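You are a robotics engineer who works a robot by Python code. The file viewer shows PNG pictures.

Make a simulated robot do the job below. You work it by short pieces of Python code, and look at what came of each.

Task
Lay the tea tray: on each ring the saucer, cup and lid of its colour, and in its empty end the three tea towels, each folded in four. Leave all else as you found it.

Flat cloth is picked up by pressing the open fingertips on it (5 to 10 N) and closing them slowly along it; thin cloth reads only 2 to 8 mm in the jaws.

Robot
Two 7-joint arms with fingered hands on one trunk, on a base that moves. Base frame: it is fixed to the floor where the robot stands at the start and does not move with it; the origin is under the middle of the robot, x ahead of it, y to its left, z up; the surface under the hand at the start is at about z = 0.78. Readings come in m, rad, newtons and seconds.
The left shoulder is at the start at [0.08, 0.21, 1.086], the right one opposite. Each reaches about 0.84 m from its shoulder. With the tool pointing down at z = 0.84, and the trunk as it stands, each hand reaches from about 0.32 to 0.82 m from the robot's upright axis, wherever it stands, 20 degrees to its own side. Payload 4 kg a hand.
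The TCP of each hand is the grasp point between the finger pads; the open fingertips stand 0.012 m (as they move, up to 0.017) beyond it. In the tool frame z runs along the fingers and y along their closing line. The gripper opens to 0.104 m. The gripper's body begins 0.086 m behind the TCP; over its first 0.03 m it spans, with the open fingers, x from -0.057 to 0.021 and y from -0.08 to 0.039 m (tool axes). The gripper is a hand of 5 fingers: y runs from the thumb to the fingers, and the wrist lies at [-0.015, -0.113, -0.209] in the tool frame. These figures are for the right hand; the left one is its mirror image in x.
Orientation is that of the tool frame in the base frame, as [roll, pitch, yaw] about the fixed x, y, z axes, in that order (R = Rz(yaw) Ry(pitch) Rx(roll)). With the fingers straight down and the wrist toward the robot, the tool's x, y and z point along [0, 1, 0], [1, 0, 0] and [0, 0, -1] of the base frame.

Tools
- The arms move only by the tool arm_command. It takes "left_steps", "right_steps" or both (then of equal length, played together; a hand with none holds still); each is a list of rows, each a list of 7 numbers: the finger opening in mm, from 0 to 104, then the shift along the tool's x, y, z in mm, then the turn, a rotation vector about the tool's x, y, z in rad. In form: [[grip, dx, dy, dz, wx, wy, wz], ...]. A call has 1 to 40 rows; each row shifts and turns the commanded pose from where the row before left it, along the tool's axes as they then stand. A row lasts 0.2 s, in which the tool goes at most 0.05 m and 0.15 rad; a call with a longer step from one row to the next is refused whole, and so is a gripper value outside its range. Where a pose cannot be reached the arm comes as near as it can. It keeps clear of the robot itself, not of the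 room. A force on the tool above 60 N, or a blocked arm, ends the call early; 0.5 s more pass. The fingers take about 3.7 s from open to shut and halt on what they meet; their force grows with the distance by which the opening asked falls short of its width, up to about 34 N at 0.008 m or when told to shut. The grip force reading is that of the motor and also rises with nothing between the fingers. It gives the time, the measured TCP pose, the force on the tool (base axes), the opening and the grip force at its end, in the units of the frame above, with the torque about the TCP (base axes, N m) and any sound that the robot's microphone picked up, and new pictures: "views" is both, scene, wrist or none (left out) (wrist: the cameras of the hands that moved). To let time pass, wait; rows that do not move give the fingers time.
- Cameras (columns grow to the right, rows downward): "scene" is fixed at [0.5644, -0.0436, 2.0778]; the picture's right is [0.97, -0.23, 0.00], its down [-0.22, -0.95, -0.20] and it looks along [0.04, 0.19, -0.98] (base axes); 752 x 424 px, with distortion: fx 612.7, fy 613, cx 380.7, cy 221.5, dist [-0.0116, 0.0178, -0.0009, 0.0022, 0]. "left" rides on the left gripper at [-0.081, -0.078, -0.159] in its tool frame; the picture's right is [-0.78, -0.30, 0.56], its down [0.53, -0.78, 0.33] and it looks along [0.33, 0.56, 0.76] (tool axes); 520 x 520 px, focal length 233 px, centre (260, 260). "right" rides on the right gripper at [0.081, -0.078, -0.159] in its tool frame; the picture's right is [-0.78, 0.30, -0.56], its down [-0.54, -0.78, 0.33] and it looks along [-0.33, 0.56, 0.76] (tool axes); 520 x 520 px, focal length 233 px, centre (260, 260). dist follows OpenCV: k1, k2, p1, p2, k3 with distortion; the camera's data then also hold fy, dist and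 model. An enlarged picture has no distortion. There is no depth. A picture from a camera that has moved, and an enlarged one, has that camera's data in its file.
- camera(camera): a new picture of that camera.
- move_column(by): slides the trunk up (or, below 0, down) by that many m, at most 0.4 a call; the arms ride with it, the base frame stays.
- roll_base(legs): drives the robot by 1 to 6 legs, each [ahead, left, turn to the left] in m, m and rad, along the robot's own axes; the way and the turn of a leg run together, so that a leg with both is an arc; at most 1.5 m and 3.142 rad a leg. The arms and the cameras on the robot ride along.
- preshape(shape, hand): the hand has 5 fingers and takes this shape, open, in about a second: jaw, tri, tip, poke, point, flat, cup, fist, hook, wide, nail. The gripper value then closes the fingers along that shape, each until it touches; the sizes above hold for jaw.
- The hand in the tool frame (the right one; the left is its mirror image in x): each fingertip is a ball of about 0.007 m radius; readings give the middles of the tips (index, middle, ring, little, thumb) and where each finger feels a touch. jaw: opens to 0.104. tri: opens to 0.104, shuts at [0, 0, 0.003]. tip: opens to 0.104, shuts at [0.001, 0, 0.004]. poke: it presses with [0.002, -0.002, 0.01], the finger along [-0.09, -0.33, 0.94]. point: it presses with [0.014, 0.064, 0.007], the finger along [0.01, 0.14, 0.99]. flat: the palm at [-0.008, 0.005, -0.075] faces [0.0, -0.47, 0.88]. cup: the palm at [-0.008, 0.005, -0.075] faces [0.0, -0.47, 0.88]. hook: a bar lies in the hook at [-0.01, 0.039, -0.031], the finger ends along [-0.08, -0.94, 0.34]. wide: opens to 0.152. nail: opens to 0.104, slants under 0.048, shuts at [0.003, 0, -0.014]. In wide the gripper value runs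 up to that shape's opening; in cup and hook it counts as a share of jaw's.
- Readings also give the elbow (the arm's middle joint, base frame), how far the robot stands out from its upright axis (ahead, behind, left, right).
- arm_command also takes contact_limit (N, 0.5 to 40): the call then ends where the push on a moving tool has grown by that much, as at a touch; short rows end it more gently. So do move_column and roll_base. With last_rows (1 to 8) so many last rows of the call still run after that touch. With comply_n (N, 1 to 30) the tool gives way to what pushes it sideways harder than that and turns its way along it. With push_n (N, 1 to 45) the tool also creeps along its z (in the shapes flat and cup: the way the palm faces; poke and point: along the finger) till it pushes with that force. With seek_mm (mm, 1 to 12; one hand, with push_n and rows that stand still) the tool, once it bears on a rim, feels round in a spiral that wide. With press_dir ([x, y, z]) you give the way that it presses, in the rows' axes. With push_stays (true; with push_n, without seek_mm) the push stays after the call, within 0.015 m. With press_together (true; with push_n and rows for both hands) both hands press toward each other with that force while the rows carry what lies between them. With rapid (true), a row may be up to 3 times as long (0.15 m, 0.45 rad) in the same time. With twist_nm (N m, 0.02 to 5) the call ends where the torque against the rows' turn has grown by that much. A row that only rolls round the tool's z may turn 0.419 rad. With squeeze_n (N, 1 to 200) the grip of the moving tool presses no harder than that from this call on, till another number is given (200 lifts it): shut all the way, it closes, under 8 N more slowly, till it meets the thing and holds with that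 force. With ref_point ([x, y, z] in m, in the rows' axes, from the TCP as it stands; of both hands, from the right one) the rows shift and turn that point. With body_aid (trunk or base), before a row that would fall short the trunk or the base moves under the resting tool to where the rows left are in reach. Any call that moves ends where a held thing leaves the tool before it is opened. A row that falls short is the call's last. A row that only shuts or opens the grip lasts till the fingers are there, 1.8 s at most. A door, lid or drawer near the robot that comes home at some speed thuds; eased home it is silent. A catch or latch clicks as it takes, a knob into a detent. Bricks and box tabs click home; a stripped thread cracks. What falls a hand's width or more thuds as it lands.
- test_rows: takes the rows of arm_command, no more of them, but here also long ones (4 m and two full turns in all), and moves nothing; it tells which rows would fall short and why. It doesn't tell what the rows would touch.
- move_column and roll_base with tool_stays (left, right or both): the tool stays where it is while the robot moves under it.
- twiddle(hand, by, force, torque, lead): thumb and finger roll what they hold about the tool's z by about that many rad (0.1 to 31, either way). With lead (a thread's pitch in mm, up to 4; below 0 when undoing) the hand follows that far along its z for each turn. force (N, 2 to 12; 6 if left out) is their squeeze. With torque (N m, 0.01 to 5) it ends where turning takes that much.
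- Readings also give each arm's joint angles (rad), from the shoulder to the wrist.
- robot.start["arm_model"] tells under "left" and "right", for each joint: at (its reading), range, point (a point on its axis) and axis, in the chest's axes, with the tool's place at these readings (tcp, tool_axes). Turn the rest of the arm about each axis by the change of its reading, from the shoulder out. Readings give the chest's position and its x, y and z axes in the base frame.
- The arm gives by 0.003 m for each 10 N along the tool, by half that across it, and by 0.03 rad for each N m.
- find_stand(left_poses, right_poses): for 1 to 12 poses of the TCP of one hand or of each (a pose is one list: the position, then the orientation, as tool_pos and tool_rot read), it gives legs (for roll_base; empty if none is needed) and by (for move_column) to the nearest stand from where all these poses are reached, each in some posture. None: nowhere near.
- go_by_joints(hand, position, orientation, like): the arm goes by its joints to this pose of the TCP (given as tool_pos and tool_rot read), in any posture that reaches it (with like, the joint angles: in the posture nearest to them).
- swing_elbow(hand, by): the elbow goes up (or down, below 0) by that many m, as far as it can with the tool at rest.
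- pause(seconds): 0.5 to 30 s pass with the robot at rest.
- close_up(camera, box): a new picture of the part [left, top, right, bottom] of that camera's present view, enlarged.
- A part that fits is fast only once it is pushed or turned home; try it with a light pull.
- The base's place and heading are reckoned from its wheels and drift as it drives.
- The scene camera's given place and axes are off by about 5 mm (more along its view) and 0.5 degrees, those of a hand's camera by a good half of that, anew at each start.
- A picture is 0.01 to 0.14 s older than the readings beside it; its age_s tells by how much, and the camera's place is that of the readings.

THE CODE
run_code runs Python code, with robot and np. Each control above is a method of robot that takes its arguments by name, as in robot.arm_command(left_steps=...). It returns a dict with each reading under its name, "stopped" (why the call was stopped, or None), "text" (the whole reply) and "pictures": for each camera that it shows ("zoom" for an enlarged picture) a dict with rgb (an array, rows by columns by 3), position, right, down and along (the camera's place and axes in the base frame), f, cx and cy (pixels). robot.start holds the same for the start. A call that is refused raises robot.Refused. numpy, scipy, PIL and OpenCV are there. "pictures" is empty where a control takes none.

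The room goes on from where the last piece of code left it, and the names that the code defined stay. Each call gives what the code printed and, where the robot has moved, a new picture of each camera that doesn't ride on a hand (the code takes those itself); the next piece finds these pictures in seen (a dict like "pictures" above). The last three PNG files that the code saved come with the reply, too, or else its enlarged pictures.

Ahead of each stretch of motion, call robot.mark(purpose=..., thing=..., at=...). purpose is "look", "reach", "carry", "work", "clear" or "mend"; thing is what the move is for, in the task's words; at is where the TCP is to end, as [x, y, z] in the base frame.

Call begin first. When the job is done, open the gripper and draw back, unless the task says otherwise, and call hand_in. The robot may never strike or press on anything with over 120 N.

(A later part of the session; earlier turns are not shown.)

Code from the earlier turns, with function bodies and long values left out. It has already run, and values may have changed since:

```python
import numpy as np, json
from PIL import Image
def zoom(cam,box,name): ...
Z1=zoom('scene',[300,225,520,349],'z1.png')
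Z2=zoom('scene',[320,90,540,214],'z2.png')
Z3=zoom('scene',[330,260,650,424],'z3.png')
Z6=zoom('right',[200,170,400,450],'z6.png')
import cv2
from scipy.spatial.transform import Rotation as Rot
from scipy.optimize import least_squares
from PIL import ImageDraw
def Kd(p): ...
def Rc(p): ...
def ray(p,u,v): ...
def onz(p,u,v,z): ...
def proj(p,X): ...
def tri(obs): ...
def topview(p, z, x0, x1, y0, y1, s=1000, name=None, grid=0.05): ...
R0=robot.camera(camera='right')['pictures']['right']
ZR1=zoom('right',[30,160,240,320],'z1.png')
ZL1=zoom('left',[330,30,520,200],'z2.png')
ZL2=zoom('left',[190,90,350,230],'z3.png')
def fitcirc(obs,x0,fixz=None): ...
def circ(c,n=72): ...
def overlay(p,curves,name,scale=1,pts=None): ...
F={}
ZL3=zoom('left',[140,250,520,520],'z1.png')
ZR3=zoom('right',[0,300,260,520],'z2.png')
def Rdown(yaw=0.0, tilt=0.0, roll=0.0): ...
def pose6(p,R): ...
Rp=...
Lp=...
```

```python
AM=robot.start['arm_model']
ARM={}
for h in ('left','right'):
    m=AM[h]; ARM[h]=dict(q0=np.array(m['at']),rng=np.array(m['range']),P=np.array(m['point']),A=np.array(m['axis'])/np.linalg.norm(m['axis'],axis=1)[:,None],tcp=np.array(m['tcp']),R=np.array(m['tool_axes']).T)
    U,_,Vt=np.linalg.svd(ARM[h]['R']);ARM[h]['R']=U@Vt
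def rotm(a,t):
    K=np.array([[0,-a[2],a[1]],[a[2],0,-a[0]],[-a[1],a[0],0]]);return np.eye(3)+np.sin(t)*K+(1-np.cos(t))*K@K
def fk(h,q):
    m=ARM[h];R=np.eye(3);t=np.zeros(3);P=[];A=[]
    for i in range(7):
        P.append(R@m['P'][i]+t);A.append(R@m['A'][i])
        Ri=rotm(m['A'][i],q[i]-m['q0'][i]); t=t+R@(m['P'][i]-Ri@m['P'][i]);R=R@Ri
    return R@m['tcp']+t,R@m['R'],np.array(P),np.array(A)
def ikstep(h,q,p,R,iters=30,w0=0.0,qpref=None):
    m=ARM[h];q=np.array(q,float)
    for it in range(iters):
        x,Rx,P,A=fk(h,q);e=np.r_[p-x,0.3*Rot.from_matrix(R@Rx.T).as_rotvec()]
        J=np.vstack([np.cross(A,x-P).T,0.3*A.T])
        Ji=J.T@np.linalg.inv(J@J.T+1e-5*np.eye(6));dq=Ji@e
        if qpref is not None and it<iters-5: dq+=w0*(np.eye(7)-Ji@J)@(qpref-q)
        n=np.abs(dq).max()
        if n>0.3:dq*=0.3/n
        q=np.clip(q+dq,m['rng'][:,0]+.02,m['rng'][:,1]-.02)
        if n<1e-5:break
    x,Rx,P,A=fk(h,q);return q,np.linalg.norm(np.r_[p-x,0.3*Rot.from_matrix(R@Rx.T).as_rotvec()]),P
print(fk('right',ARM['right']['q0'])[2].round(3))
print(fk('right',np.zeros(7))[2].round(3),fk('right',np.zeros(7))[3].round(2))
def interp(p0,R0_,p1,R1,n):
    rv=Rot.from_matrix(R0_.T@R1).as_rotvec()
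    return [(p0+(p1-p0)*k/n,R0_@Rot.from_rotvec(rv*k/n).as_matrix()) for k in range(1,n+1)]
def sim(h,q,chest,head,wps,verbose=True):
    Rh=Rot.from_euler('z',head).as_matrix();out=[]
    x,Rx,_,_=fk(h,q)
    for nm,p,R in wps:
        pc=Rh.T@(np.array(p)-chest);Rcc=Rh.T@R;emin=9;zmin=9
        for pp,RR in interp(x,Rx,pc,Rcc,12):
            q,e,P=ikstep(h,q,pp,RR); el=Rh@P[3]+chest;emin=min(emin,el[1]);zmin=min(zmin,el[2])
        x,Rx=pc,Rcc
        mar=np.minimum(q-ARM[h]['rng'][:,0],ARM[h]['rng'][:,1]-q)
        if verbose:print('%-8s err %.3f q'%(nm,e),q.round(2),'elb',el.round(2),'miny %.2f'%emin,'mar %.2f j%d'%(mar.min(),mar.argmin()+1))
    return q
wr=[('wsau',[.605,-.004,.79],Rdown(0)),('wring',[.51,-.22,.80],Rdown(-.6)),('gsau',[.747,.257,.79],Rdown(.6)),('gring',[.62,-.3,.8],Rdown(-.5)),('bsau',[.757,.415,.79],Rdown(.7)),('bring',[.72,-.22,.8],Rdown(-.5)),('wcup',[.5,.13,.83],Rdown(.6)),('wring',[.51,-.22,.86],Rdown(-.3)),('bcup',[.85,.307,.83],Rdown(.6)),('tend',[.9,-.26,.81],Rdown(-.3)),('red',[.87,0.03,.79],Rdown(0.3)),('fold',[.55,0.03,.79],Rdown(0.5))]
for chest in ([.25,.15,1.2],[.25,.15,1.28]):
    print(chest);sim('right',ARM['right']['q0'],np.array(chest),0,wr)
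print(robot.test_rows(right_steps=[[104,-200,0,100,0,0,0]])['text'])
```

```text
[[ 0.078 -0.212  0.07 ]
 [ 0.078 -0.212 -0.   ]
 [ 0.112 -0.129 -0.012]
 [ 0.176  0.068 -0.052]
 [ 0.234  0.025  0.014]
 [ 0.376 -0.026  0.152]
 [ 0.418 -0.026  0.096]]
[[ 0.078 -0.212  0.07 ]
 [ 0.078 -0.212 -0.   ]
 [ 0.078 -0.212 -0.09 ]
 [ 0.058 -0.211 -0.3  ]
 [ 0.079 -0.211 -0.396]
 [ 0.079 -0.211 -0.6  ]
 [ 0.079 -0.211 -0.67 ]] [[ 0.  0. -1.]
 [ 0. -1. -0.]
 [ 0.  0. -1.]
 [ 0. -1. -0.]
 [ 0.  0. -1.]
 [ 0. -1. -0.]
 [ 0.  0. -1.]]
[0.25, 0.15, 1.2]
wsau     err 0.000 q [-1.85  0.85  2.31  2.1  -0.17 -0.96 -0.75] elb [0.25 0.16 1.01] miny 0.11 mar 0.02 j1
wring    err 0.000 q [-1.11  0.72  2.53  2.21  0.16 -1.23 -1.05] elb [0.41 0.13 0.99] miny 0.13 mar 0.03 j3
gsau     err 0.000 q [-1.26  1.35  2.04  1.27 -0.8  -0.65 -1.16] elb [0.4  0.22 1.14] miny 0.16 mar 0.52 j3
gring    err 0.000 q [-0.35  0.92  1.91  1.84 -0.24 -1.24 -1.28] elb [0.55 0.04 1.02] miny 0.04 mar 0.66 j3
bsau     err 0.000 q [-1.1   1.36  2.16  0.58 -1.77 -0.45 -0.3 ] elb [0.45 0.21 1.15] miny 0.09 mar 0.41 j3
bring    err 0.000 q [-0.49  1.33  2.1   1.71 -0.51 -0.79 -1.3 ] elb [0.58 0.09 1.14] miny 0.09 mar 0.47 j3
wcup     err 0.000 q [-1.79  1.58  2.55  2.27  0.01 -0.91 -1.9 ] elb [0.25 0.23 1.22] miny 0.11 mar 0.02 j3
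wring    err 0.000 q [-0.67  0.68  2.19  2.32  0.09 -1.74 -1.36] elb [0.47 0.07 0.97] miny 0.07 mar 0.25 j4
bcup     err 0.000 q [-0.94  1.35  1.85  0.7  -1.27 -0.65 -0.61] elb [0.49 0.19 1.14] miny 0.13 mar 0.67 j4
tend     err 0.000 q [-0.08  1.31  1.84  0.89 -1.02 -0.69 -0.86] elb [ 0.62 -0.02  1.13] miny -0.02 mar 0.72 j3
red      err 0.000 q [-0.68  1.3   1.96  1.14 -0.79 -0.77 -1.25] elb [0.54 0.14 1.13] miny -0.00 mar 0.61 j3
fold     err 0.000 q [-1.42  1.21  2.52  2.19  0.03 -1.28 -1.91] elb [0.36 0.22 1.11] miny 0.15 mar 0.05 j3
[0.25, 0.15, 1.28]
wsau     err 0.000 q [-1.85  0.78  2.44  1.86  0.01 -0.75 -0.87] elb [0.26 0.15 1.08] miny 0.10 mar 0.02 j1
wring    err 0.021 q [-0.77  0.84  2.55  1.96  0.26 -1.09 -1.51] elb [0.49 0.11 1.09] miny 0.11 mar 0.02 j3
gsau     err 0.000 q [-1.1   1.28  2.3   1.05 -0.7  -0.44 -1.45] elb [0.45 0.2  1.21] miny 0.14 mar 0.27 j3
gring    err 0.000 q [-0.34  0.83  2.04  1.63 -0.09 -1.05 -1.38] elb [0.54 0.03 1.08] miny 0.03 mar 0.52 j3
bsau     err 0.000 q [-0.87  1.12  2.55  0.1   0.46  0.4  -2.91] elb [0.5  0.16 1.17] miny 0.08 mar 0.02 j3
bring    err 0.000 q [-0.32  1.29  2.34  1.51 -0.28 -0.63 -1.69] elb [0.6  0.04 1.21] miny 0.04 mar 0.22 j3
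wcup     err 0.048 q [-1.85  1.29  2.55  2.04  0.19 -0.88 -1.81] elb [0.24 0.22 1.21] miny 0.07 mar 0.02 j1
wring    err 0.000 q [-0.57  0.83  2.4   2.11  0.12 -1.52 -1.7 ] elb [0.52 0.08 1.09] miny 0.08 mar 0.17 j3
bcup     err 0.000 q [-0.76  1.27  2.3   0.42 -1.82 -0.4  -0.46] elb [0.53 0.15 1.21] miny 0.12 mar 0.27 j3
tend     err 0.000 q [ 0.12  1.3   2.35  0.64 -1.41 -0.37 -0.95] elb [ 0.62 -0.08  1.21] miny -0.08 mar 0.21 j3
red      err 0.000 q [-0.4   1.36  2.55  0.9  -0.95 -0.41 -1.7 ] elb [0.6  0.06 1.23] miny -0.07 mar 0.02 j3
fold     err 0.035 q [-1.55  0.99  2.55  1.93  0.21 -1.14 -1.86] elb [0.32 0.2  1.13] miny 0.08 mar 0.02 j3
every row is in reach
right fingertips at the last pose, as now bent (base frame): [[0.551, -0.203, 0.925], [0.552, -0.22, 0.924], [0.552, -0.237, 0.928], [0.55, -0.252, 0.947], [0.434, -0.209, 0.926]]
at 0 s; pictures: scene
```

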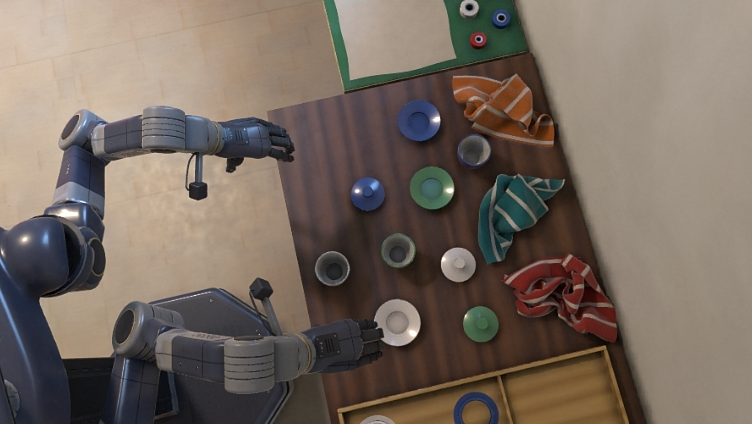

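```python
qL=ARM['left']['q0']
print(fk('left',np.zeros(7))[3].round(2))
qRn=np.array([-1.464,1.114,0.97,2.072,-1.145,-1.676,-0.293])
print(fk('right',qRn)[0].round(3),fk('right',qRn)[2][3].round(3))
qRn=np.array([1.464,1.114,-0.97,2.072,1.145,-1.676,0.293])
print(fk('right',qRn)[0].round(3),fk('right',qRn)[1].round(2),fk('right',qRn)[2][3].round(3))
wr=[('wsau',[.605,-.004,.79],Rdown(0)),('wring',[.51,-.22,.80],Rdown(-.85)),('gsau',[.747,.257,.79],Rdown(.5)),('gring',[.62,-.3,.8],Rdown(-.4)),('bsau',[.757,.415,.79],Rdown(.7)),('bring',[.72,-.22,.8],Rdown(-.5)),('wcup',[.5,.13,.83],Rdown(.6)),('wring',[.51,-.22,.86],Rdown(-.4)),('bcup',[.85,.307,.83],Rdown(.6)),('tend',[.88,-.26,.81],Rdown(-.3)),('red',[.87,0.03,.79],Rdown(0.3)),('fold',[.55,0.03,.79],Rdown(0.5))]
for chest in ([.22,.2,1.13],[.22,.2,1.2]):
    print(chest);sim('right',qRn,np.array(chest),0,wr)
```

```text
[[-0. -0.  1.]
 [ 0. -1. -0.]
 [-0. -0.  1.]
 [ 0. -1. -0.]
 [-0. -0.  1.]
 [-0. -1. -0.]
 [-0. -0.  1.]]
[ 0.403 -0.036 -0.151] [ 0.09   0.053 -0.142]
[ 0.403 -0.358 -0.152] [[-0.  1.  0.]
 [ 1.  0.  0.]
 [ 0.  0. -1.]] [ 0.09  -0.476 -0.143]
[0.22, 0.2, 1.13]
wsau     err 0.000 q [ 1.65  0.58 -1.96  2.21  0.22 -1.36  0.56] elb [ 0.27 -0.18  0.88] miny -0.27 mar 0.21 j1
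wring    err 0.000 q [ 1.85  1.57 -2.23  2.26  0.38 -1.08  1.74] elb [ 0.2  -0.3   1.14] miny -0.30 mar 0.02 j1
gsau     err 0.000 q [ 0.22  1.33 -1.77  1.42  0.82 -0.91  0.99] elb [ 0.58 -0.09  1.06] miny -0.31 mar 0.79 j3
gring    err 0.000 q [ 1.66  1.64 -2.1   1.75  0.97 -0.52  0.9 ] elb [ 0.25 -0.31  1.16] miny -0.31 mar 0.20 j1
bsau     err 0.000 q [-0.29  1.32 -1.63  0.86  1.03 -0.81  0.65] elb [0.58 0.05 1.06] miny -0.31 mar 0.82 j4
bring    err 0.000 q [ 1.32  1.44 -1.89  1.66  0.78 -0.93  1.18] elb [ 0.35 -0.31  1.1 ] miny -0.31 mar 0.55 j1
wcup     err 0.000 q [ 0.89  1.2  -2.1   2.46  0.35 -1.27  1.17] elb [ 0.46 -0.24  1.03] miny -0.31 mar 0.10 j4
wring    err 0.001 q [ 1.85  2.13 -2.29  2.28  0.43 -0.37  1.67] elb [ 0.22 -0.25  1.3 ] miny -0.31 mar 0.02 j1
bcup     err 0.000 q [-0.1   1.57 -2.02  0.82  1.61 -0.64  0.45] elb [0.6  0.   1.14] miny -0.28 mar 0.55 j3
tend     err 0.000 q [ 0.8   1.58 -2.15  0.82  1.73 -0.55  0.41] elb [ 0.49 -0.24  1.14] miny -0.24 mar 0.42 j3
red      err 0.000 q [ 0.49  1.61 -2.17  1.13  1.56 -0.45  0.5 ] elb [ 0.55 -0.17  1.15] miny -0.24 mar 0.39 j3
fold     err 0.000 q [ 1.2   1.55 -2.32  2.3   0.29 -0.69  1.23] elb [ 0.39 -0.3   1.14] miny -0.30 mar 0.25 j3
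[0.22, 0.2, 1.2]
wsau     err 0.000 q [ 1.85  0.56 -2.23  2.04  0.1  -1.11  0.57] elb [ 0.24 -0.17  0.95] miny -0.27 mar 0.02 j1
wring    err 0.000 q [ 1.85  1.36 -2.39  2.1   0.14 -1.05  1.78] elb [ 0.2  -0.29  1.15] miny -0.29 mar 0.02 j1
gsau     err 0.000 q [ 0.2   1.13 -1.76  1.29  0.65 -0.84  0.95] elb [ 0.56 -0.09  1.08] miny -0.30 mar 0.81 j3
gring    err 0.000 q [ 1.64  1.45 -2.18  1.62  0.73 -0.47  0.99] elb [ 0.26 -0.31  1.17] miny -0.31 mar 0.23 j1
bsau     err 0.000 q [-0.36  1.16 -1.54  0.69  0.92 -0.7   0.6 ] elb [0.56 0.07 1.08] miny -0.31 mar 0.66 j4
bring    err 0.000 q [ 1.33  1.19 -1.89  1.53  0.57 -0.89  1.13] elb [ 0.35 -0.29  1.09] miny -0.29 mar 0.54 j1
wcup     err 0.000 q [ 1.16  0.93 -2.37  2.3   0.08 -1.13  0.96] elb [ 0.39 -0.25  1.03] miny -0.29 mar 0.19 j3
wring    err 0.000 q [ 1.85  1.78 -2.39  2.18  0.21 -0.52  1.62] elb [ 0.21 -0.29  1.28] miny -0.30 mar 0.02 j1
bcup     err 0.000 q [-0.13  1.37 -1.91  0.7   1.44 -0.59  0.41] elb [0.59 0.01 1.15] miny -0.31 mar 0.66 j3
tend     err 0.000 q [ 0.77  1.38 -2.04  0.68  1.58 -0.51  0.37] elb [ 0.5  -0.23  1.15] miny -0.23 mar 0.53 j3
red      err 0.000 q [ 0.47  1.39 -2.1   0.99  1.38 -0.42  0.49] elb [ 0.55 -0.16  1.16] miny -0.23 mar 0.46 j3
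fold     err 0.000 q [ 1.31  1.25 -2.43  2.12  0.14 -0.67  1.07] elb [ 0.36 -0.3   1.12] miny -0.30 mar 0.14 j3
at 0 s; pictures: none, as the robot has not moved
```

```python
ST={}
def upd(r):
    for k,v in r.items():
        if k not in('pictures','text'): ST[k]=v
    return r
upd(robot.start)
def show(r,hands=('left','right')):
    s='t %.1f stopped %s'%(r['time'],r['stopped'])
    for h in hands:
        s+='\n %s pos %s rot %s F %s gap %.4f gf %.1f elb %s q %s'%(h,r[h+'_tool_pos'],r[h+'_tool_rot'],r[h+'_contact_force'],r[h+'_finger_gap'],r[h+'_grasp_force'],r[h+'_elbow'],r[h+'_joint angles'])
    ex=[k for k in r if k not in robot.start]
    for k in ex: s+='\n %s: %s'%(k,r[k])
    print(s)
robot.mark(purpose='reach',thing='white saucer',at=[0.605,-0.004,0.79])
r=upd(robot.move_column(by=0.08)); show(r)
r=upd(robot.roll_base(legs=[[0.214,0.214,0.0]])); print(r['text'])
```

```text
t 1.6 stopped None
 left pos [0.4068, 0.3576, 1.0124] rot [-3.138, 0.004, 1.569] F [1.2, 0.8, 0.8] gap 0.1038 gf 0.2 elb [0.092, 0.475, 1.023] q [1.463, 1.115, -0.969, 2.07, 1.148, -1.677, 0.293]
 right pos [0.4942, -0.0074, 1.1058] rot [-3.138, 0.003, 1.571] F [-0.5, 0.1, -0.6] gap 0.1038 gf 0.0 elb [0.178, 0.069, 1.113] q [-1.183, 1.438, 0.834, 1.628, -1.239, -1.691, -0.258]
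time: 3.5
left_tool_pos: [0.6213, 0.5739, 1.0119]
left_tool_rot: [-3.136, 0.003, 1.574]
left_contact_force: [1.2, 1.4, 0.4]
left_wrist_torque: [-0.27, 0.17, -0.12]
left_finger_gap: 0.1038
left_grasp_force: 0.0
left_shape: jaw
left_fingertips: [[-0.0054, 0.0585, 0.0031], [0.0111, 0.0593, 0.004], [0.0275, 0.0598, 0.0], [0.0429, 0.0577, -0.0195], [-0.0002, -0.059, 0.0017]]
left_joint angles: [1.463, 1.119, -0.963, 2.079, 1.152, -1.682, 0.3]
left_elbow: [0.305, 0.689, 1.024]
right_tool_pos: [0.7104, 0.2094, 1.1058]
right_tool_rot: [-3.136, 0.007, 1.576]
right_contact_force: [0.5, 0.5, 0.0]
right_wrist_torque: [0.01, -0.06, 0.09]
right_finger_gap: 0.1038
right_grasp_force: 0.1
right_shape: jaw
right_fingertips: [[0.0061, 0.0587, 0.0027], [-0.011, 0.0593, 0.0047], [-0.0276, 0.0593, 0.0], [-0.0427, 0.0563, -0.0195], [0.0, -0.0594, 0.0016]]
right_joint angles: [-1.185, 1.44, 0.831, 1.637, -1.243, -1.695, -0.265]
right_elbow: [0.393, 0.283, 1.113]
trunk travel left (down, up): [-0.54, 0.3]
robot x, y, heading: [0.2141, 0.2135, 0.006]
stands out: [0.57, 0.27, 0.55, 0.29]
chest position: [0.2208, 0.2186, 1.1654]
chest axes: [[1.0, 0.0047, -0.0049], [-0.0048, 1.0, -0.0049], [0.0048, 0.0049, 1.0]]
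at 3 s; pictures: scene
```

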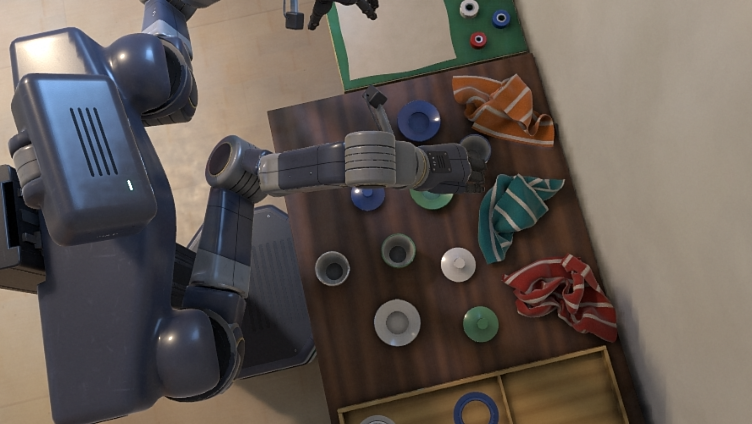

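```python
def cam(c,name=None,scale=1):
    r=robot.camera(camera=c);p=r['pictures'][c]
    if name: Image.fromarray(p['rgb']).resize((p['rgb'].shape[1]*scale,p['rgb'].shape[0]*scale),Image.BICUBIC).save(name)
    return p
L1=cam('left','l.png',2);R1=cam('right','r.png',2)
```

```text
at 3 s; pictures: l.png, r.png
```

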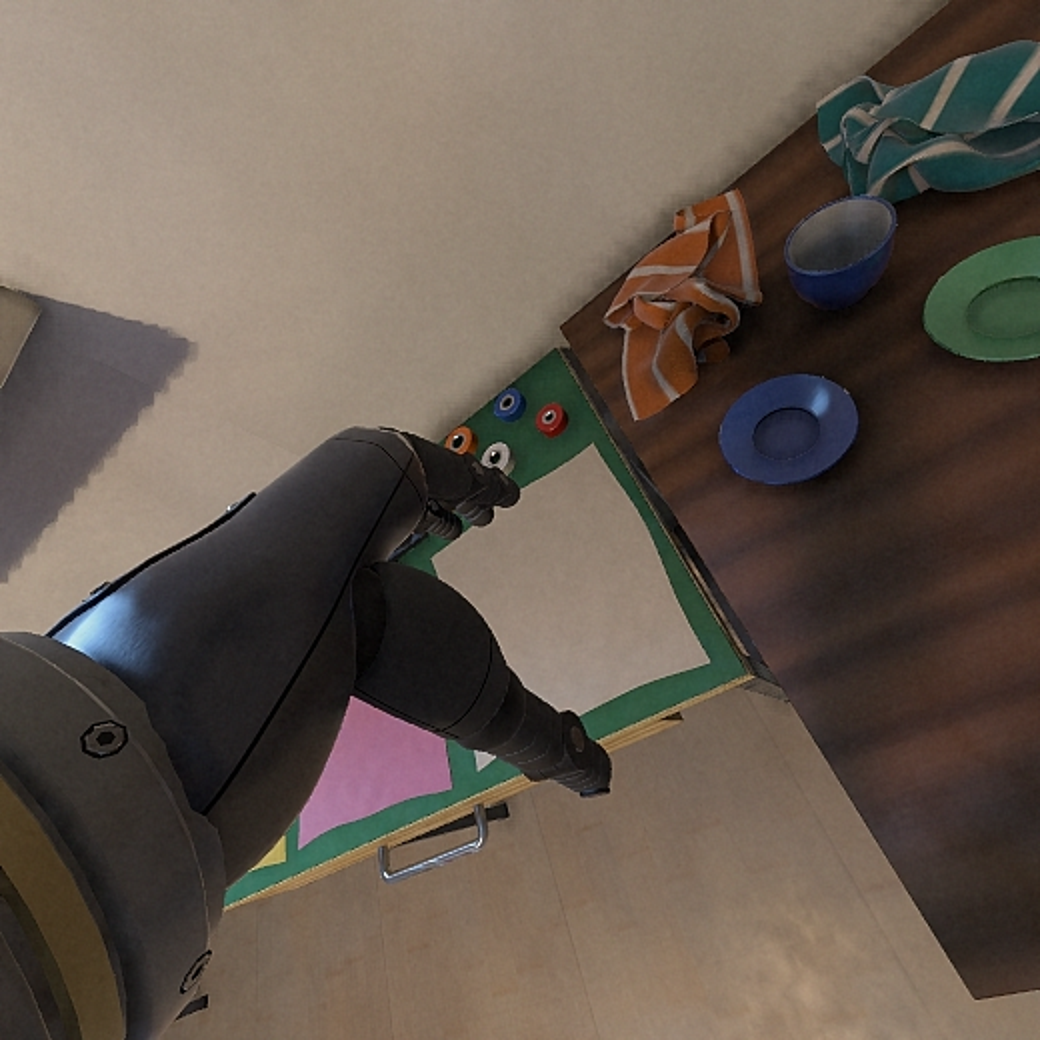

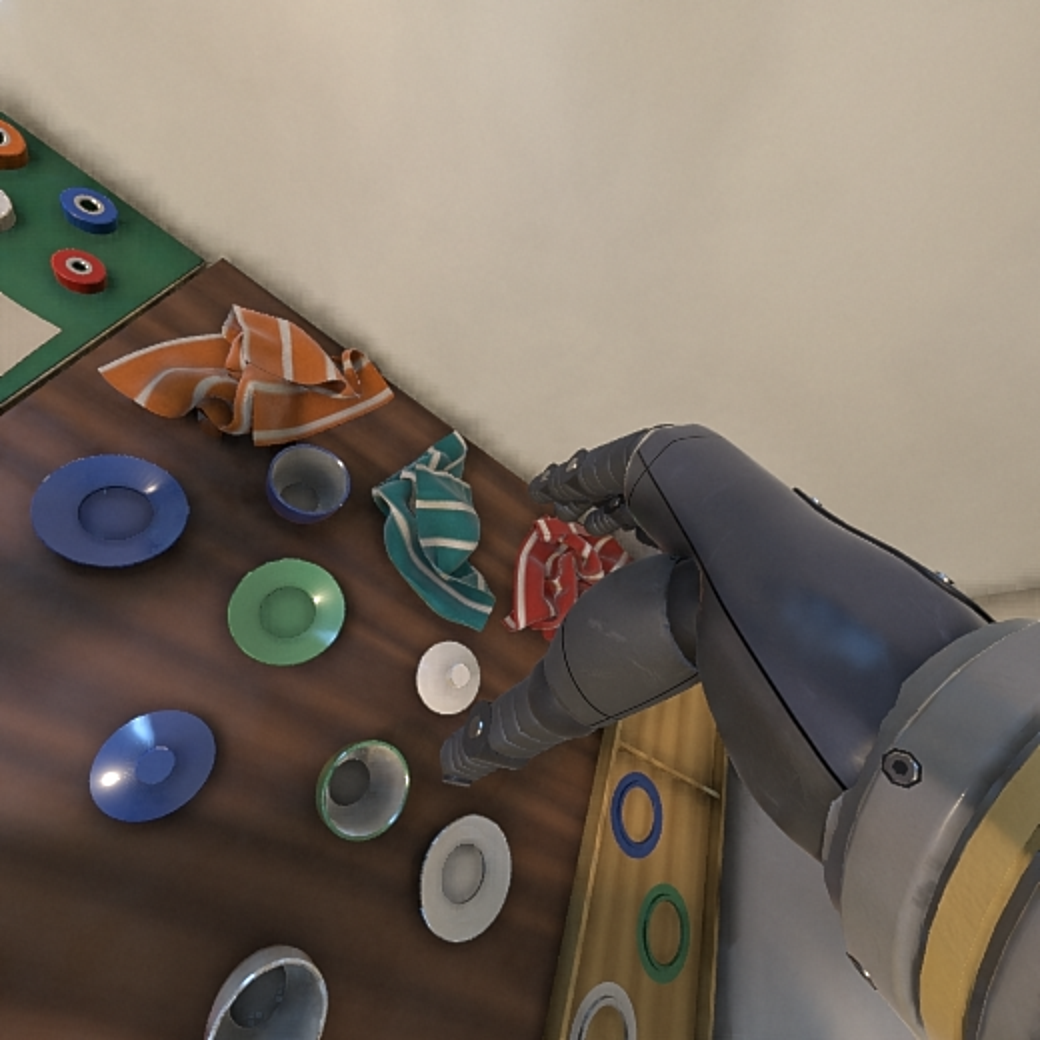

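```python
def Kd(p):
    K=np.array([[p['f'],0,p['cx']-.5],[0,p.get('fy',p['f']),p['cy']-.5],[0,0,1.]]); d=np.array(p.get('dist',np.zeros(5)),float); return K,d
def zq(c,box):
    return robot.close_up(camera=c,box=[int(b) for b in box])['pictures']['zoom']
VIEWS=[]
def addv(p,c,ep): 
    v=dict(p=p,cam=c,ep=ep,obs={}); VIEWS.append(v); return v
for p in (Z1,Z2,Z3): addv(p,'scene',0)
for p in (ZR1,Z6,R0): addv(p,'right',0)
for p in (ZL1,ZL2): addv(p,'left',0)
ZA=zq('right',[0,180,200,380]);ZB=zq('right',[30,320,230,520]);ZC=zq('right',[190,320,390,520]);ZD=zq('left',[330,60,520,250])
for p in (ZA,ZB,ZC): addv(p,'right',1)
addv(ZD,'left',1)
Image.fromarray(ZC['rgb']).resize((1040,1040),Image.BICUBIC).save('z.png')
for nm,uv in [('b',(636,814)),('g',(663,932)),('w',(604,1030))]: print(nm,onz(R1,uv[0]/2,uv[1]/2,0.788).round(4))
for nm,uv,z in [('wsau',(465,877),.791),('gsau',(286,611),.791),('bsau',(110,510),.791),('gcup',(363,789),.837),('bcup',(308,480),.837),('wlid',(448,677),.785),('blid',(152,765),.785)]: print(nm,onz(R1,uv[0]/2,uv[1]/2,z).round(4))
```

```text
b [ 0.7113 -0.2111  0.788 ]
g [ 0.6096 -0.281   0.788 ]
w [ 0.5182 -0.2101  0.788 ]
wsau [ 5.977e-01 -1.000e-04  7.910e-01]
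gsau [0.7386 0.2665 0.791 ]
bsau [0.7472 0.4245 0.791 ]
gcup [0.6329 0.144  0.837 ]
bcup [0.8404 0.3162 0.837 ]
wlid [0.7542 0.0897 0.785 ]
blid [0.599  0.2861 0.785 ]
at 3 s; pictures: z.png
```

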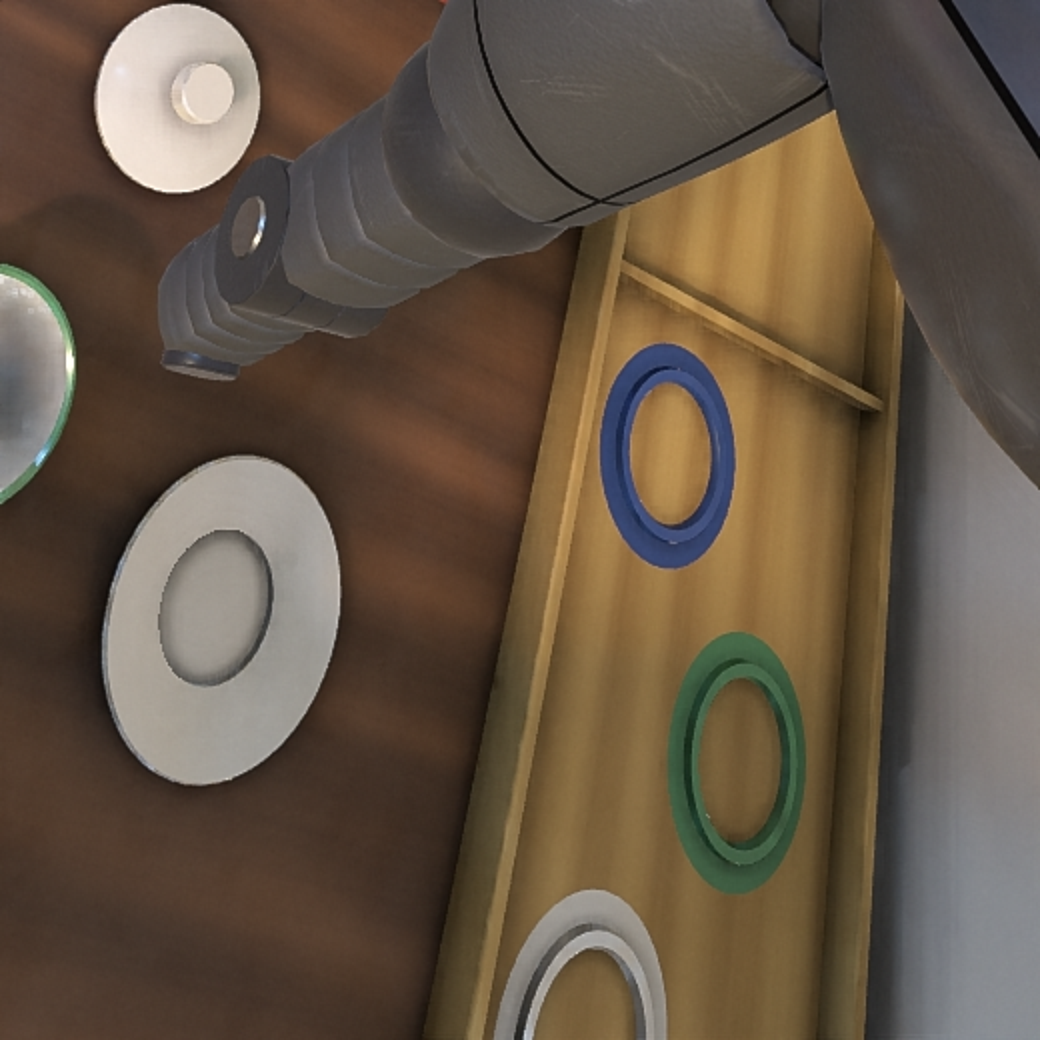

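```python
from scipy.ndimage import map_coordinates, gaussian_filter
OBJ={'wsau':[.5977,0.,'sau'],'gsau':[.7386,.2665,'sau'],'bsau':[.7472,.4245,'sau'],'wcup':[.493,.138,'cup'],'gcup':[.6329,.144,'cup'],'bcup':[.8404,.3162,'cup'],
     'wlid':[.7542,.0897,'lid'],'blid':[.599,.2861,'lid'],'glid':[.769,-.04,'lid'],'wring':[.512,-.211,'ring'],'gring':[.6096,-.281,'ring'],'bring':[.7113,-.2111,'ring']}
CL={'sau':[.791,.0485],'cup':[.837,.0355],'lid':[.785,.0375],'ring':[.787,.047]}
CAL={'scene':np.zeros(6),'left':np.zeros(6),'right':np.zeros(6)};DR={0:np.zeros(3),1:np.zeros(3)}
CUR=1
def corr(p,c,ep=None,cal=None,dr=None):
    cal=CAL if cal is None else cal; dr=DR if dr is None else dr; ep=CUR if ep is None else ep
    R=Rc(p);k=cal[c];R2=Rot.from_rotvec(k[:3]).as_matrix()@R;pos=np.array(p['position'])+R.T@k[3:]
    if c!='scene':
        d=dr[ep];Rz=Rot.from_euler('z',d[2]).as_matrix();pos=Rz@pos+[d[0],d[1],0];R2=R2@Rz.T
    q=dict(p);q.update(position=pos,right=R2[0],down=R2[1],along=R2[2]);return q
def cpar(nm): o=OBJ[nm];return [o[0],o[1],*CL[o[2]]]
def edges(v,nm,search=0.012,fine=0.0022,c=None):
    p=corr(v['p'],v['cam'],v['ep']);c=cpar(nm) if c is None else c;C=circ(c,90)
    if ((C-p['position'])@p['along']).min()<0.03: return None
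    uv=proj(p,C);H,W=p['rgb'].shape[:2]
    ins=(uv[:,0]>4)&(uv[:,0]<W-5)&(uv[:,1]>4)&(uv[:,1]<H-5)
    if ins.mean()<0.4:return None
    if 'g' not in v: v['g']=gaussian_filter(np.sqrt(p['rgb'].astype(float)),(0.8,0.8,0))
    g=v['g'];t=np.roll(uv,-1,0)-np.roll(uv,1,0);n=np.stack([t[:,1],-t[:,0]],1);n/=np.linalg.norm(n,axis=1)[:,None]
    if ((uv-uv.mean(0))*n).sum()<0:n=-n
    sc=np.linalg.norm(t,axis=1).mean()/(2*2*np.pi*c[3]/90)
    uv=uv[ins];n=n[ins]
    def grad(P):
        a=P+n*0.7;b=P-n*0.7
        return np.sqrt(sum((map_coordinates(g[...,k],[a[...,1],a[...,0]],order=1,mode='nearest')-map_coordinates(g[...,k],[b[...,1],b[...,0]],order=1,mode='nearest'))**2 for k in range(3)))
    s=int(search*sc)+1
    if search>0:
        sh=np.stack(np.meshgrid(np.arange(-s,s+1),np.arange(-s,s+1)),-1).reshape(-1,1,2)
        G=np.sqrt(grad(uv[None]+sh)).mean(1);uv=uv+sh[G.argmax(),0]
    w=max(fine*sc,1.5);ds=np.arange(-w,w+.01,.2);G=grad(uv[None]+ds[:,None,None]*n[None]);i=G.argmax(0);m=G.max(0)
    ok=(i>0)&(i<len(ds)-1)&(m>0.35*np.median(m))&(m>0.35)
    if ok.sum()<20:return None
    return (uv+ds[i][:,None]*n)[ok]
def rays(p,uv):
    K,d=Kd(p);n=cv2.undistortPoints(uv.reshape(-1,1,2).astype(float),K,d)[:,0];return np.c_[n,np.ones(len(n))]@Rc(p)
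def onzv(p,uv,z):
    r=rays(p,uv);o=np.array(p['position']);return o+r*((z-o[2])/r[:,2])[:,None]
def BA(verbose=True):
    names=sorted({n for v in VIEWS for n in v['obs']});cl=list(CL);eps=[e for e in DR if e!=CUR]
    x0=np.r_[np.concatenate([CAL[c] for c in('scene','left','right')]),np.concatenate([DR[e] for e in eps]),np.concatenate([OBJ[n][:2] for n in names]),np.concatenate([CL[c] for c in cl])]
    def un(x):
        cal={c:x[6*i:6*i+6] for i,c in enumerate(('scene','left','right'))};k=18;dr={CUR:np.zeros(3)}
        for e in eps:dr[e]=x[k:k+3];k+=3
        ob={}
        for n in names:ob[n]=x[k:k+2];k+=2
        C={}
        for c in cl:C[c]=x[k:k+2];k+=2
        return cal,dr,ob,C
    def res(x,det=False):
        cal,dr,ob,C=un(x);out=[];D=[]
        for iv,v in enumerate(VIEWS):
            if not v['obs']:continue
            p=corr(v['p'],v['cam'],v['ep'],cal,dr)
            for n,uv in v['obs'].items():
                z,r=C[OBJ[n][2]];X=onzv(p,uv,z);e=np.hypot(*(X[:,:2]-ob[n]).T)-r
                wt=(0.5 if OBJ[n][2]=='cup' else 1)/0.0005/np.sqrt(10)
                out.append(np.sign(e)*np.sqrt(2*0.0007**2*(np.sqrt(1+(e/0.0007)**2)-1))*wt);D.append((iv,v['cam'],n,len(e),round(float(np.median(np.abs(e)))*1e3,2)))
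        if det:return D
        out+=[cal['scene'][:3]/.01,cal['scene'][3:]/.01]+[cal[c][:3]/.004 for c in('left','right')]+[cal[c][3:]/.002 for c in('left','right')]+[dr[e]/[.006,.006,.01] for e in eps]
        out+=[1e-3*(C[c]-CL[c]) for c in cl]
        return np.concatenate(out)
    s=least_squares(res,x0,x_scale=1e-3);cal,dr,ob,C=un(s.x)
    CAL.update(cal);DR.update(dr)
    for n in names:OBJ[n][:2]=map(float,ob[n])
    for c in cl:CL[c]=list(map(float,C[c]))
    if verbose:
        print('bad',[d for d in res(s.x,True) if d[-1]>0.5]);print({c:(CAL[c]*1e3).round(1).tolist() for c in CAL},{e:(DR[e]*1e3).round(1).tolist() for e in DR})
        print({c:np.round(CL[c],4).tolist() for c in CL});print({n:np.round(OBJ[n][:2],4).tolist() for n in OBJ})
    return res(s.x,True)
use={0:['wsau','wcup','gcup','wlid','glid'],1:['bsau','gsau','blid','bcup'],2:['wsau','glid','wlid','bring','wring'],3:['wsau','wcup','gcup','wlid'],4:['wsau','wlid','glid','bring','wring'],5:['gsau','bcup'],6:['wcup','gcup','wsau'],7:['bsau','gsau','blid','bcup'],8:['bsau','gsau','bcup'],9:['blid','gcup','wcup'],10:['wsau','wlid','bring','gring','wring'],11:['bsau','gsau','bcup']}
for i,ns in use.items():
    for n in ns:
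        e=edges(VIEWS[i],n,0.016)
        if e is not None:VIEWS[i]['obs'][n]=e
D=BA()
for i,ns in use.items():
    for n in ns:
        e=edges(VIEWS[i],n,0.002)
        if e is not None:VIEWS[i]['obs'][n]=e
D=BA()
```

```text
bad [(5, 'right', 'bcup', 75, 1.16), (7, 'left', 'bsau', 89, 0.62), (7, 'left', 'bcup', 60, 0.79)]
{'scene': [-4.6, 8.0, 0.3, -3.6, 2.0, 2.0], 'left': [3.9, 1.1, -0.3, -2.2, -1.5, 1.8], 'right': [4.3, -0.1, 3.7, 0.2, 3.0, -0.8]} {0: [0.2, -0.6, 4.4], 1: [0.0, 0.0, 0.0]}
{'sau': [0.8007, 0.0477], 'cup': [0.8423, 0.0347], 'lid': [0.7935, 0.0365], 'ring': [0.7907, 0.0455]}
{'wsau': [0.5959, 0.0012], 'gsau': [0.7338, 0.2623], 'bsau': [0.7425, 0.4171], 'wcup': [0.4912, 0.1347], 'gcup': [0.6299, 0.1402], 'bcup': [0.835, 0.3123], 'wlid': [0.7485, 0.0899], 'blid': [0.5971, 0.2822], 'glid': [0.7629, -0.0404], 'wring': [0.505, -0.2136], 'gring': [0.6064, -0.2833], 'bring': [0.7077, -0.2133]}
bad [(5, 'right', 'gsau', 90, 0.54), (5, 'right', 'bcup', 80, 1.17), (7, 'left', 'bsau', 86, 0.57), (7, 'left', 'bcup', 64, 0.69)]
{'scene': [-3.7, 8.4, 0.4, -3.0, 0.8, 1.9], 'left': [3.9, 1.2, -0.6, -2.3, -1.5, 1.8], 'right': [4.2, -0.0, 3.6, 0.2, 3.0, -0.8]} {0: [0.3, -0.8, 4.8], 1: [0.0, 0.0, 0.0]}
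{'sau': [0.8007, 0.0477], 'cup': [0.8421, 0.0348], 'lid': [0.7935, 0.0365], 'ring': [0.7906, 0.0455]}
{'wsau': [0.5959, 0.0012], 'gsau': [0.7338, 0.2624], 'bsau': [0.7425, 0.417], 'wcup': [0.4912, 0.1348], 'gcup': [0.63, 0.1403], 'bcup': [0.835, 0.3123], 'wlid': [0.7485, 0.0899], 'blid': [0.5971, 0.2822], 'glid': [0.7629, -0.0404], 'wring': [0.505, -0.2136], 'gring': [0.6064, -0.2832], 'bring': [0.7078, -0.2133]}
at 3 s; pictures: none, as the robot has not moved
```

```python
def chestT():
    return np.array(ST['chest position']),np.array(ST['chest axes']).T
def fkw(h,q):
    c,Rh=chestT();x,R,P,A=fk(h,q);return Rh@x+c,Rh@R,P@Rh.T+c
def ikw(h,p,R,q0,w0=0.2,qpref=None,iters=80):
    c,Rh=chestT();q,e,P=ikstep(h,q0,Rh.T@(np.array(p)-c),Rh.T@R,iters,w0,qpref);return q,e,P@Rh.T+c
qn=np.array([0.9,0.7,-1.0,2.0,0.6,-1.5,0.3])
pre=[0.596,0.001,0.90];Rpre=Rdown(-0.3)
q1,e,P=ikw('right',pre,Rpre,qn,0.2,qn);print(q1.round(2),e,P[3].round(3))
qa=np.array(ST['right_joint angles'])
for s in np.linspace(0,1,11):
    x,R,P=fkw('right',qa+(q1-qa)*s);print(round(s,1),x.round(3),R[:,2].round(2),P[3].round(3),P[5].round(3))
```

```text
[ 1.12  0.3  -1.29  2.36 -0.03 -1.87  0.53] 7.430814655432902e-10 [ 0.318 -0.076  0.878]
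0.0 [0.708 0.208 1.107] [-0.   -0.01 -1.  ] [0.396 0.287 1.112] [0.596 0.193 1.316]
0.1 [0.744 0.133 1.138] [ 0.18 -0.05 -0.98] [0.455 0.248 1.076] [0.595 0.15  1.323]
0.2 [0.76  0.071 1.162] [ 0.32 -0.15 -0.94] [0.499 0.195 1.042] [0.588 0.122 1.32 ]
0.3 [0.764 0.024 1.172] [ 0.4  -0.25 -0.88] [0.524 0.133 1.01 ] [0.582 0.103 1.304]
0.4 [ 0.762 -0.01   1.163] [ 0.43 -0.35 -0.83] [0.529 0.069 0.982] [0.577 0.088 1.278]
0.5 [ 0.755 -0.034  1.135] [ 0.42 -0.41 -0.81] [0.516 0.009 0.957] [0.572 0.073 1.245]
0.6 [ 0.74  -0.051  1.09 ] [ 0.37 -0.43 -0.83] [ 0.486 -0.039  0.934] [0.564 0.057 1.208]
0.7 [ 0.716 -0.06   1.034] [ 0.29 -0.4  -0.87] [ 0.445 -0.074  0.916] [0.55  0.042 1.173]
0.8 [ 0.68  -0.056  0.978] [ 0.2  -0.32 -0.93] [ 0.4   -0.091  0.9  ] [0.53  0.03  1.142]
0.9 [ 0.638 -0.036  0.93 ] [ 0.09 -0.18 -0.98] [ 0.355 -0.091  0.887] [0.507 0.022 1.121]
1.0 [0.596 0.001 0.9  ] [ 0.  0. -1.] [ 0.318 -0.076  0.878] [0.483 0.02  1.109]
at 3 s; pictures: none, as the robot has not moved
```

```python
qn=np.array([1.3,0.8,-1.7,2.2,0.4,-1.4,0.8])
q1,e,P=ikw('right',pre,Rpre,qn,0.2,qn);print(q1.round(2),e,P[3].round(3))
print(min(fkw('right',qa+(q1-qa)*s)[2][3][2] for s in np.linspace(0,1,21)))
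robot.mark(purpose='reach',thing='white saucer',at=[0.596,0.001,0.80])
r=upd(robot.preshape(shape='tri',hand='right'));print(r['right_fingertips'])
P6=pose6(pre,Rpre)
r=upd(robot.go_by_joints(hand='right',position=P6[:3],orientation=P6[3:],like=[float(a) for a in q1]));show(r,['right'])
R2=cam('right','r.png',2)
```

```text
[ 1.24  0.79 -1.6   2.36  0.31 -1.8   1.03] 9.338304565685639e-06 [ 0.35  -0.201  0.955]
0.9546315975479431
[[0.0074, 0.0589, 0.0029], [-0.0085, 0.0593, 0.0046], [-0.0248, -0.0069, -0.0499], [-0.0369, -0.0096, -0.0563], [0.0, -0.0594, 0.0016]]
t 9.9 stopped None
 right pos [0.5965, 0.001, 0.8999] rot [3.142, -0.002, 1.274] F [0.7, 0.8, -0.6] gap 0.1020 gf 0.1 elb [0.348, -0.194, 0.945] q [1.22, 0.744, -1.578, 2.349, 0.281, -1.815, 0.995]
at 10 s; pictures: scene, r.png
```

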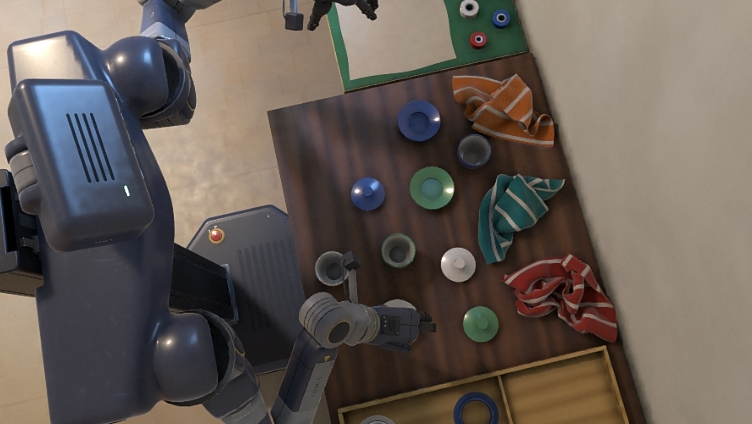

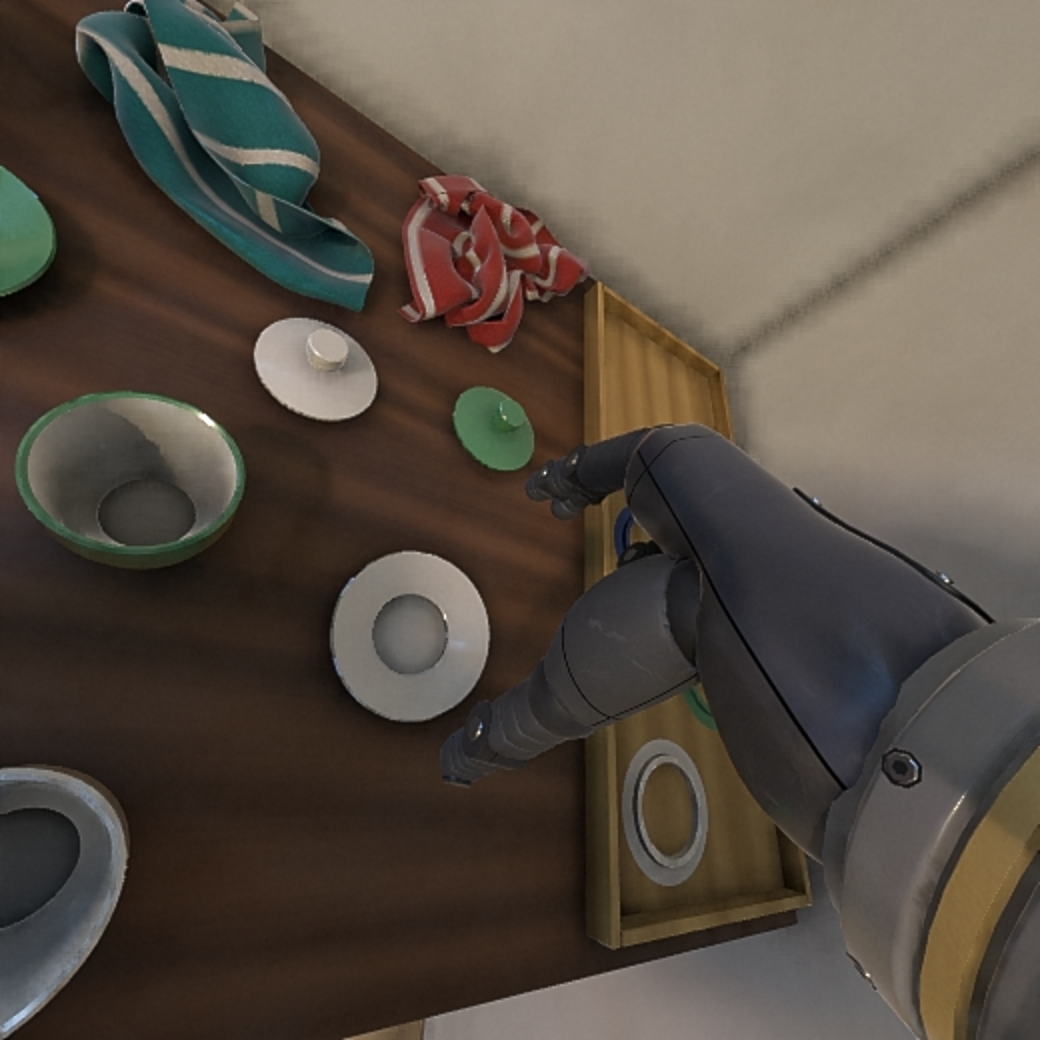

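```python
def zobj(c,nm,base,pad=1.35,cc=None):
    uv=proj(corr(base,c),circ(cpar(nm) if cc is None else cc));m=(uv.max(0)+uv.min(0))/2;s=max((uv.max(0)-uv.min(0)).max()*pad/2,44)
    H,W=base['rgb'].shape[:2]
    b=[max(0,m[0]-s),max(0,m[1]-s),min(W,m[0]+s),min(H,m[1]+s)]
    return zq(c,b)
def observe(c,base,names):
    for n in names:
        p=zobj(c,n,base);v=addv(p,c,CUR);e=edges(v,n,0.005)
        if e is not None:v['obs'][n]=e
observe('right',R2,['wsau','wring','gcup','wlid','glid'])
D=BA()
p2=corr(R2,'right');p0=corr(R0,'right',0);ps=corr(Z3,'scene');p1=corr(R1,'right')
print('near-left outer top',tri([(p2,610/2-.25,948/2-.25),(ps,17,368)]))
print('far-left outer top',tri([(p2,598/2-.25,281/2-.25),(ps,648,219)]))
ZT=zq('right',[280,350,420,490]);Image.fromarray(ZT['rgb']).resize((1040,1040),Image.BICUBIC).save('z1.png')
ZT2=zq('right',[280,125,380,225]);Image.fromarray(ZT2['rgb']).resize((1040,1040),Image.BICUBIC).save('z2.png')
```

```text
bad [(5, 'right', 'bcup', 80, 1.14), (7, 'left', 'bsau', 86, 0.61), (7, 'left', 'bcup', 64, 0.68)]
{'scene': [-2.7, 7.5, -0.0, -1.9, -0.5, -0.1], 'left': [3.5, 1.4, -0.1, -2.8, -3.0, 3.2], 'right': [4.3, 0.6, 3.2, 1.5, 1.3, 0.5]} {0: [-0.4, -0.6, 4.1], 1: [0.0, 0.0, 0.0]}
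{'sau': [0.8001, 0.0478], 'cup': [0.8416, 0.0348], 'lid': [0.7928, 0.0366], 'ring': [0.7892, 0.0456]}
{'wsau': [0.598, 0.0005], 'gsau': [0.7364, 0.2621], 'bsau': [0.7451, 0.417], 'wcup': [0.4932, 0.1344], 'gcup': [0.6324, 0.1398], 'bcup': [0.8378, 0.3121], 'wlid': [0.7511, 0.0893], 'blid': [0.5994, 0.282], 'glid': [0.7654, -0.0413], 'wring': [0.5068, -0.2149], 'gring': [0.6086, -0.285], 'bring': [0.7102, -0.2149]}
near-left outer top (array([ 0.44161129, -0.13954792,  0.80611649]), [0.0, 0.0])
far-left outer top (array([ 0.99901229, -0.14126933,  0.80544483]), [0.0003, 0.0003])
at 10 s; pictures: z1.png, z2.png
```

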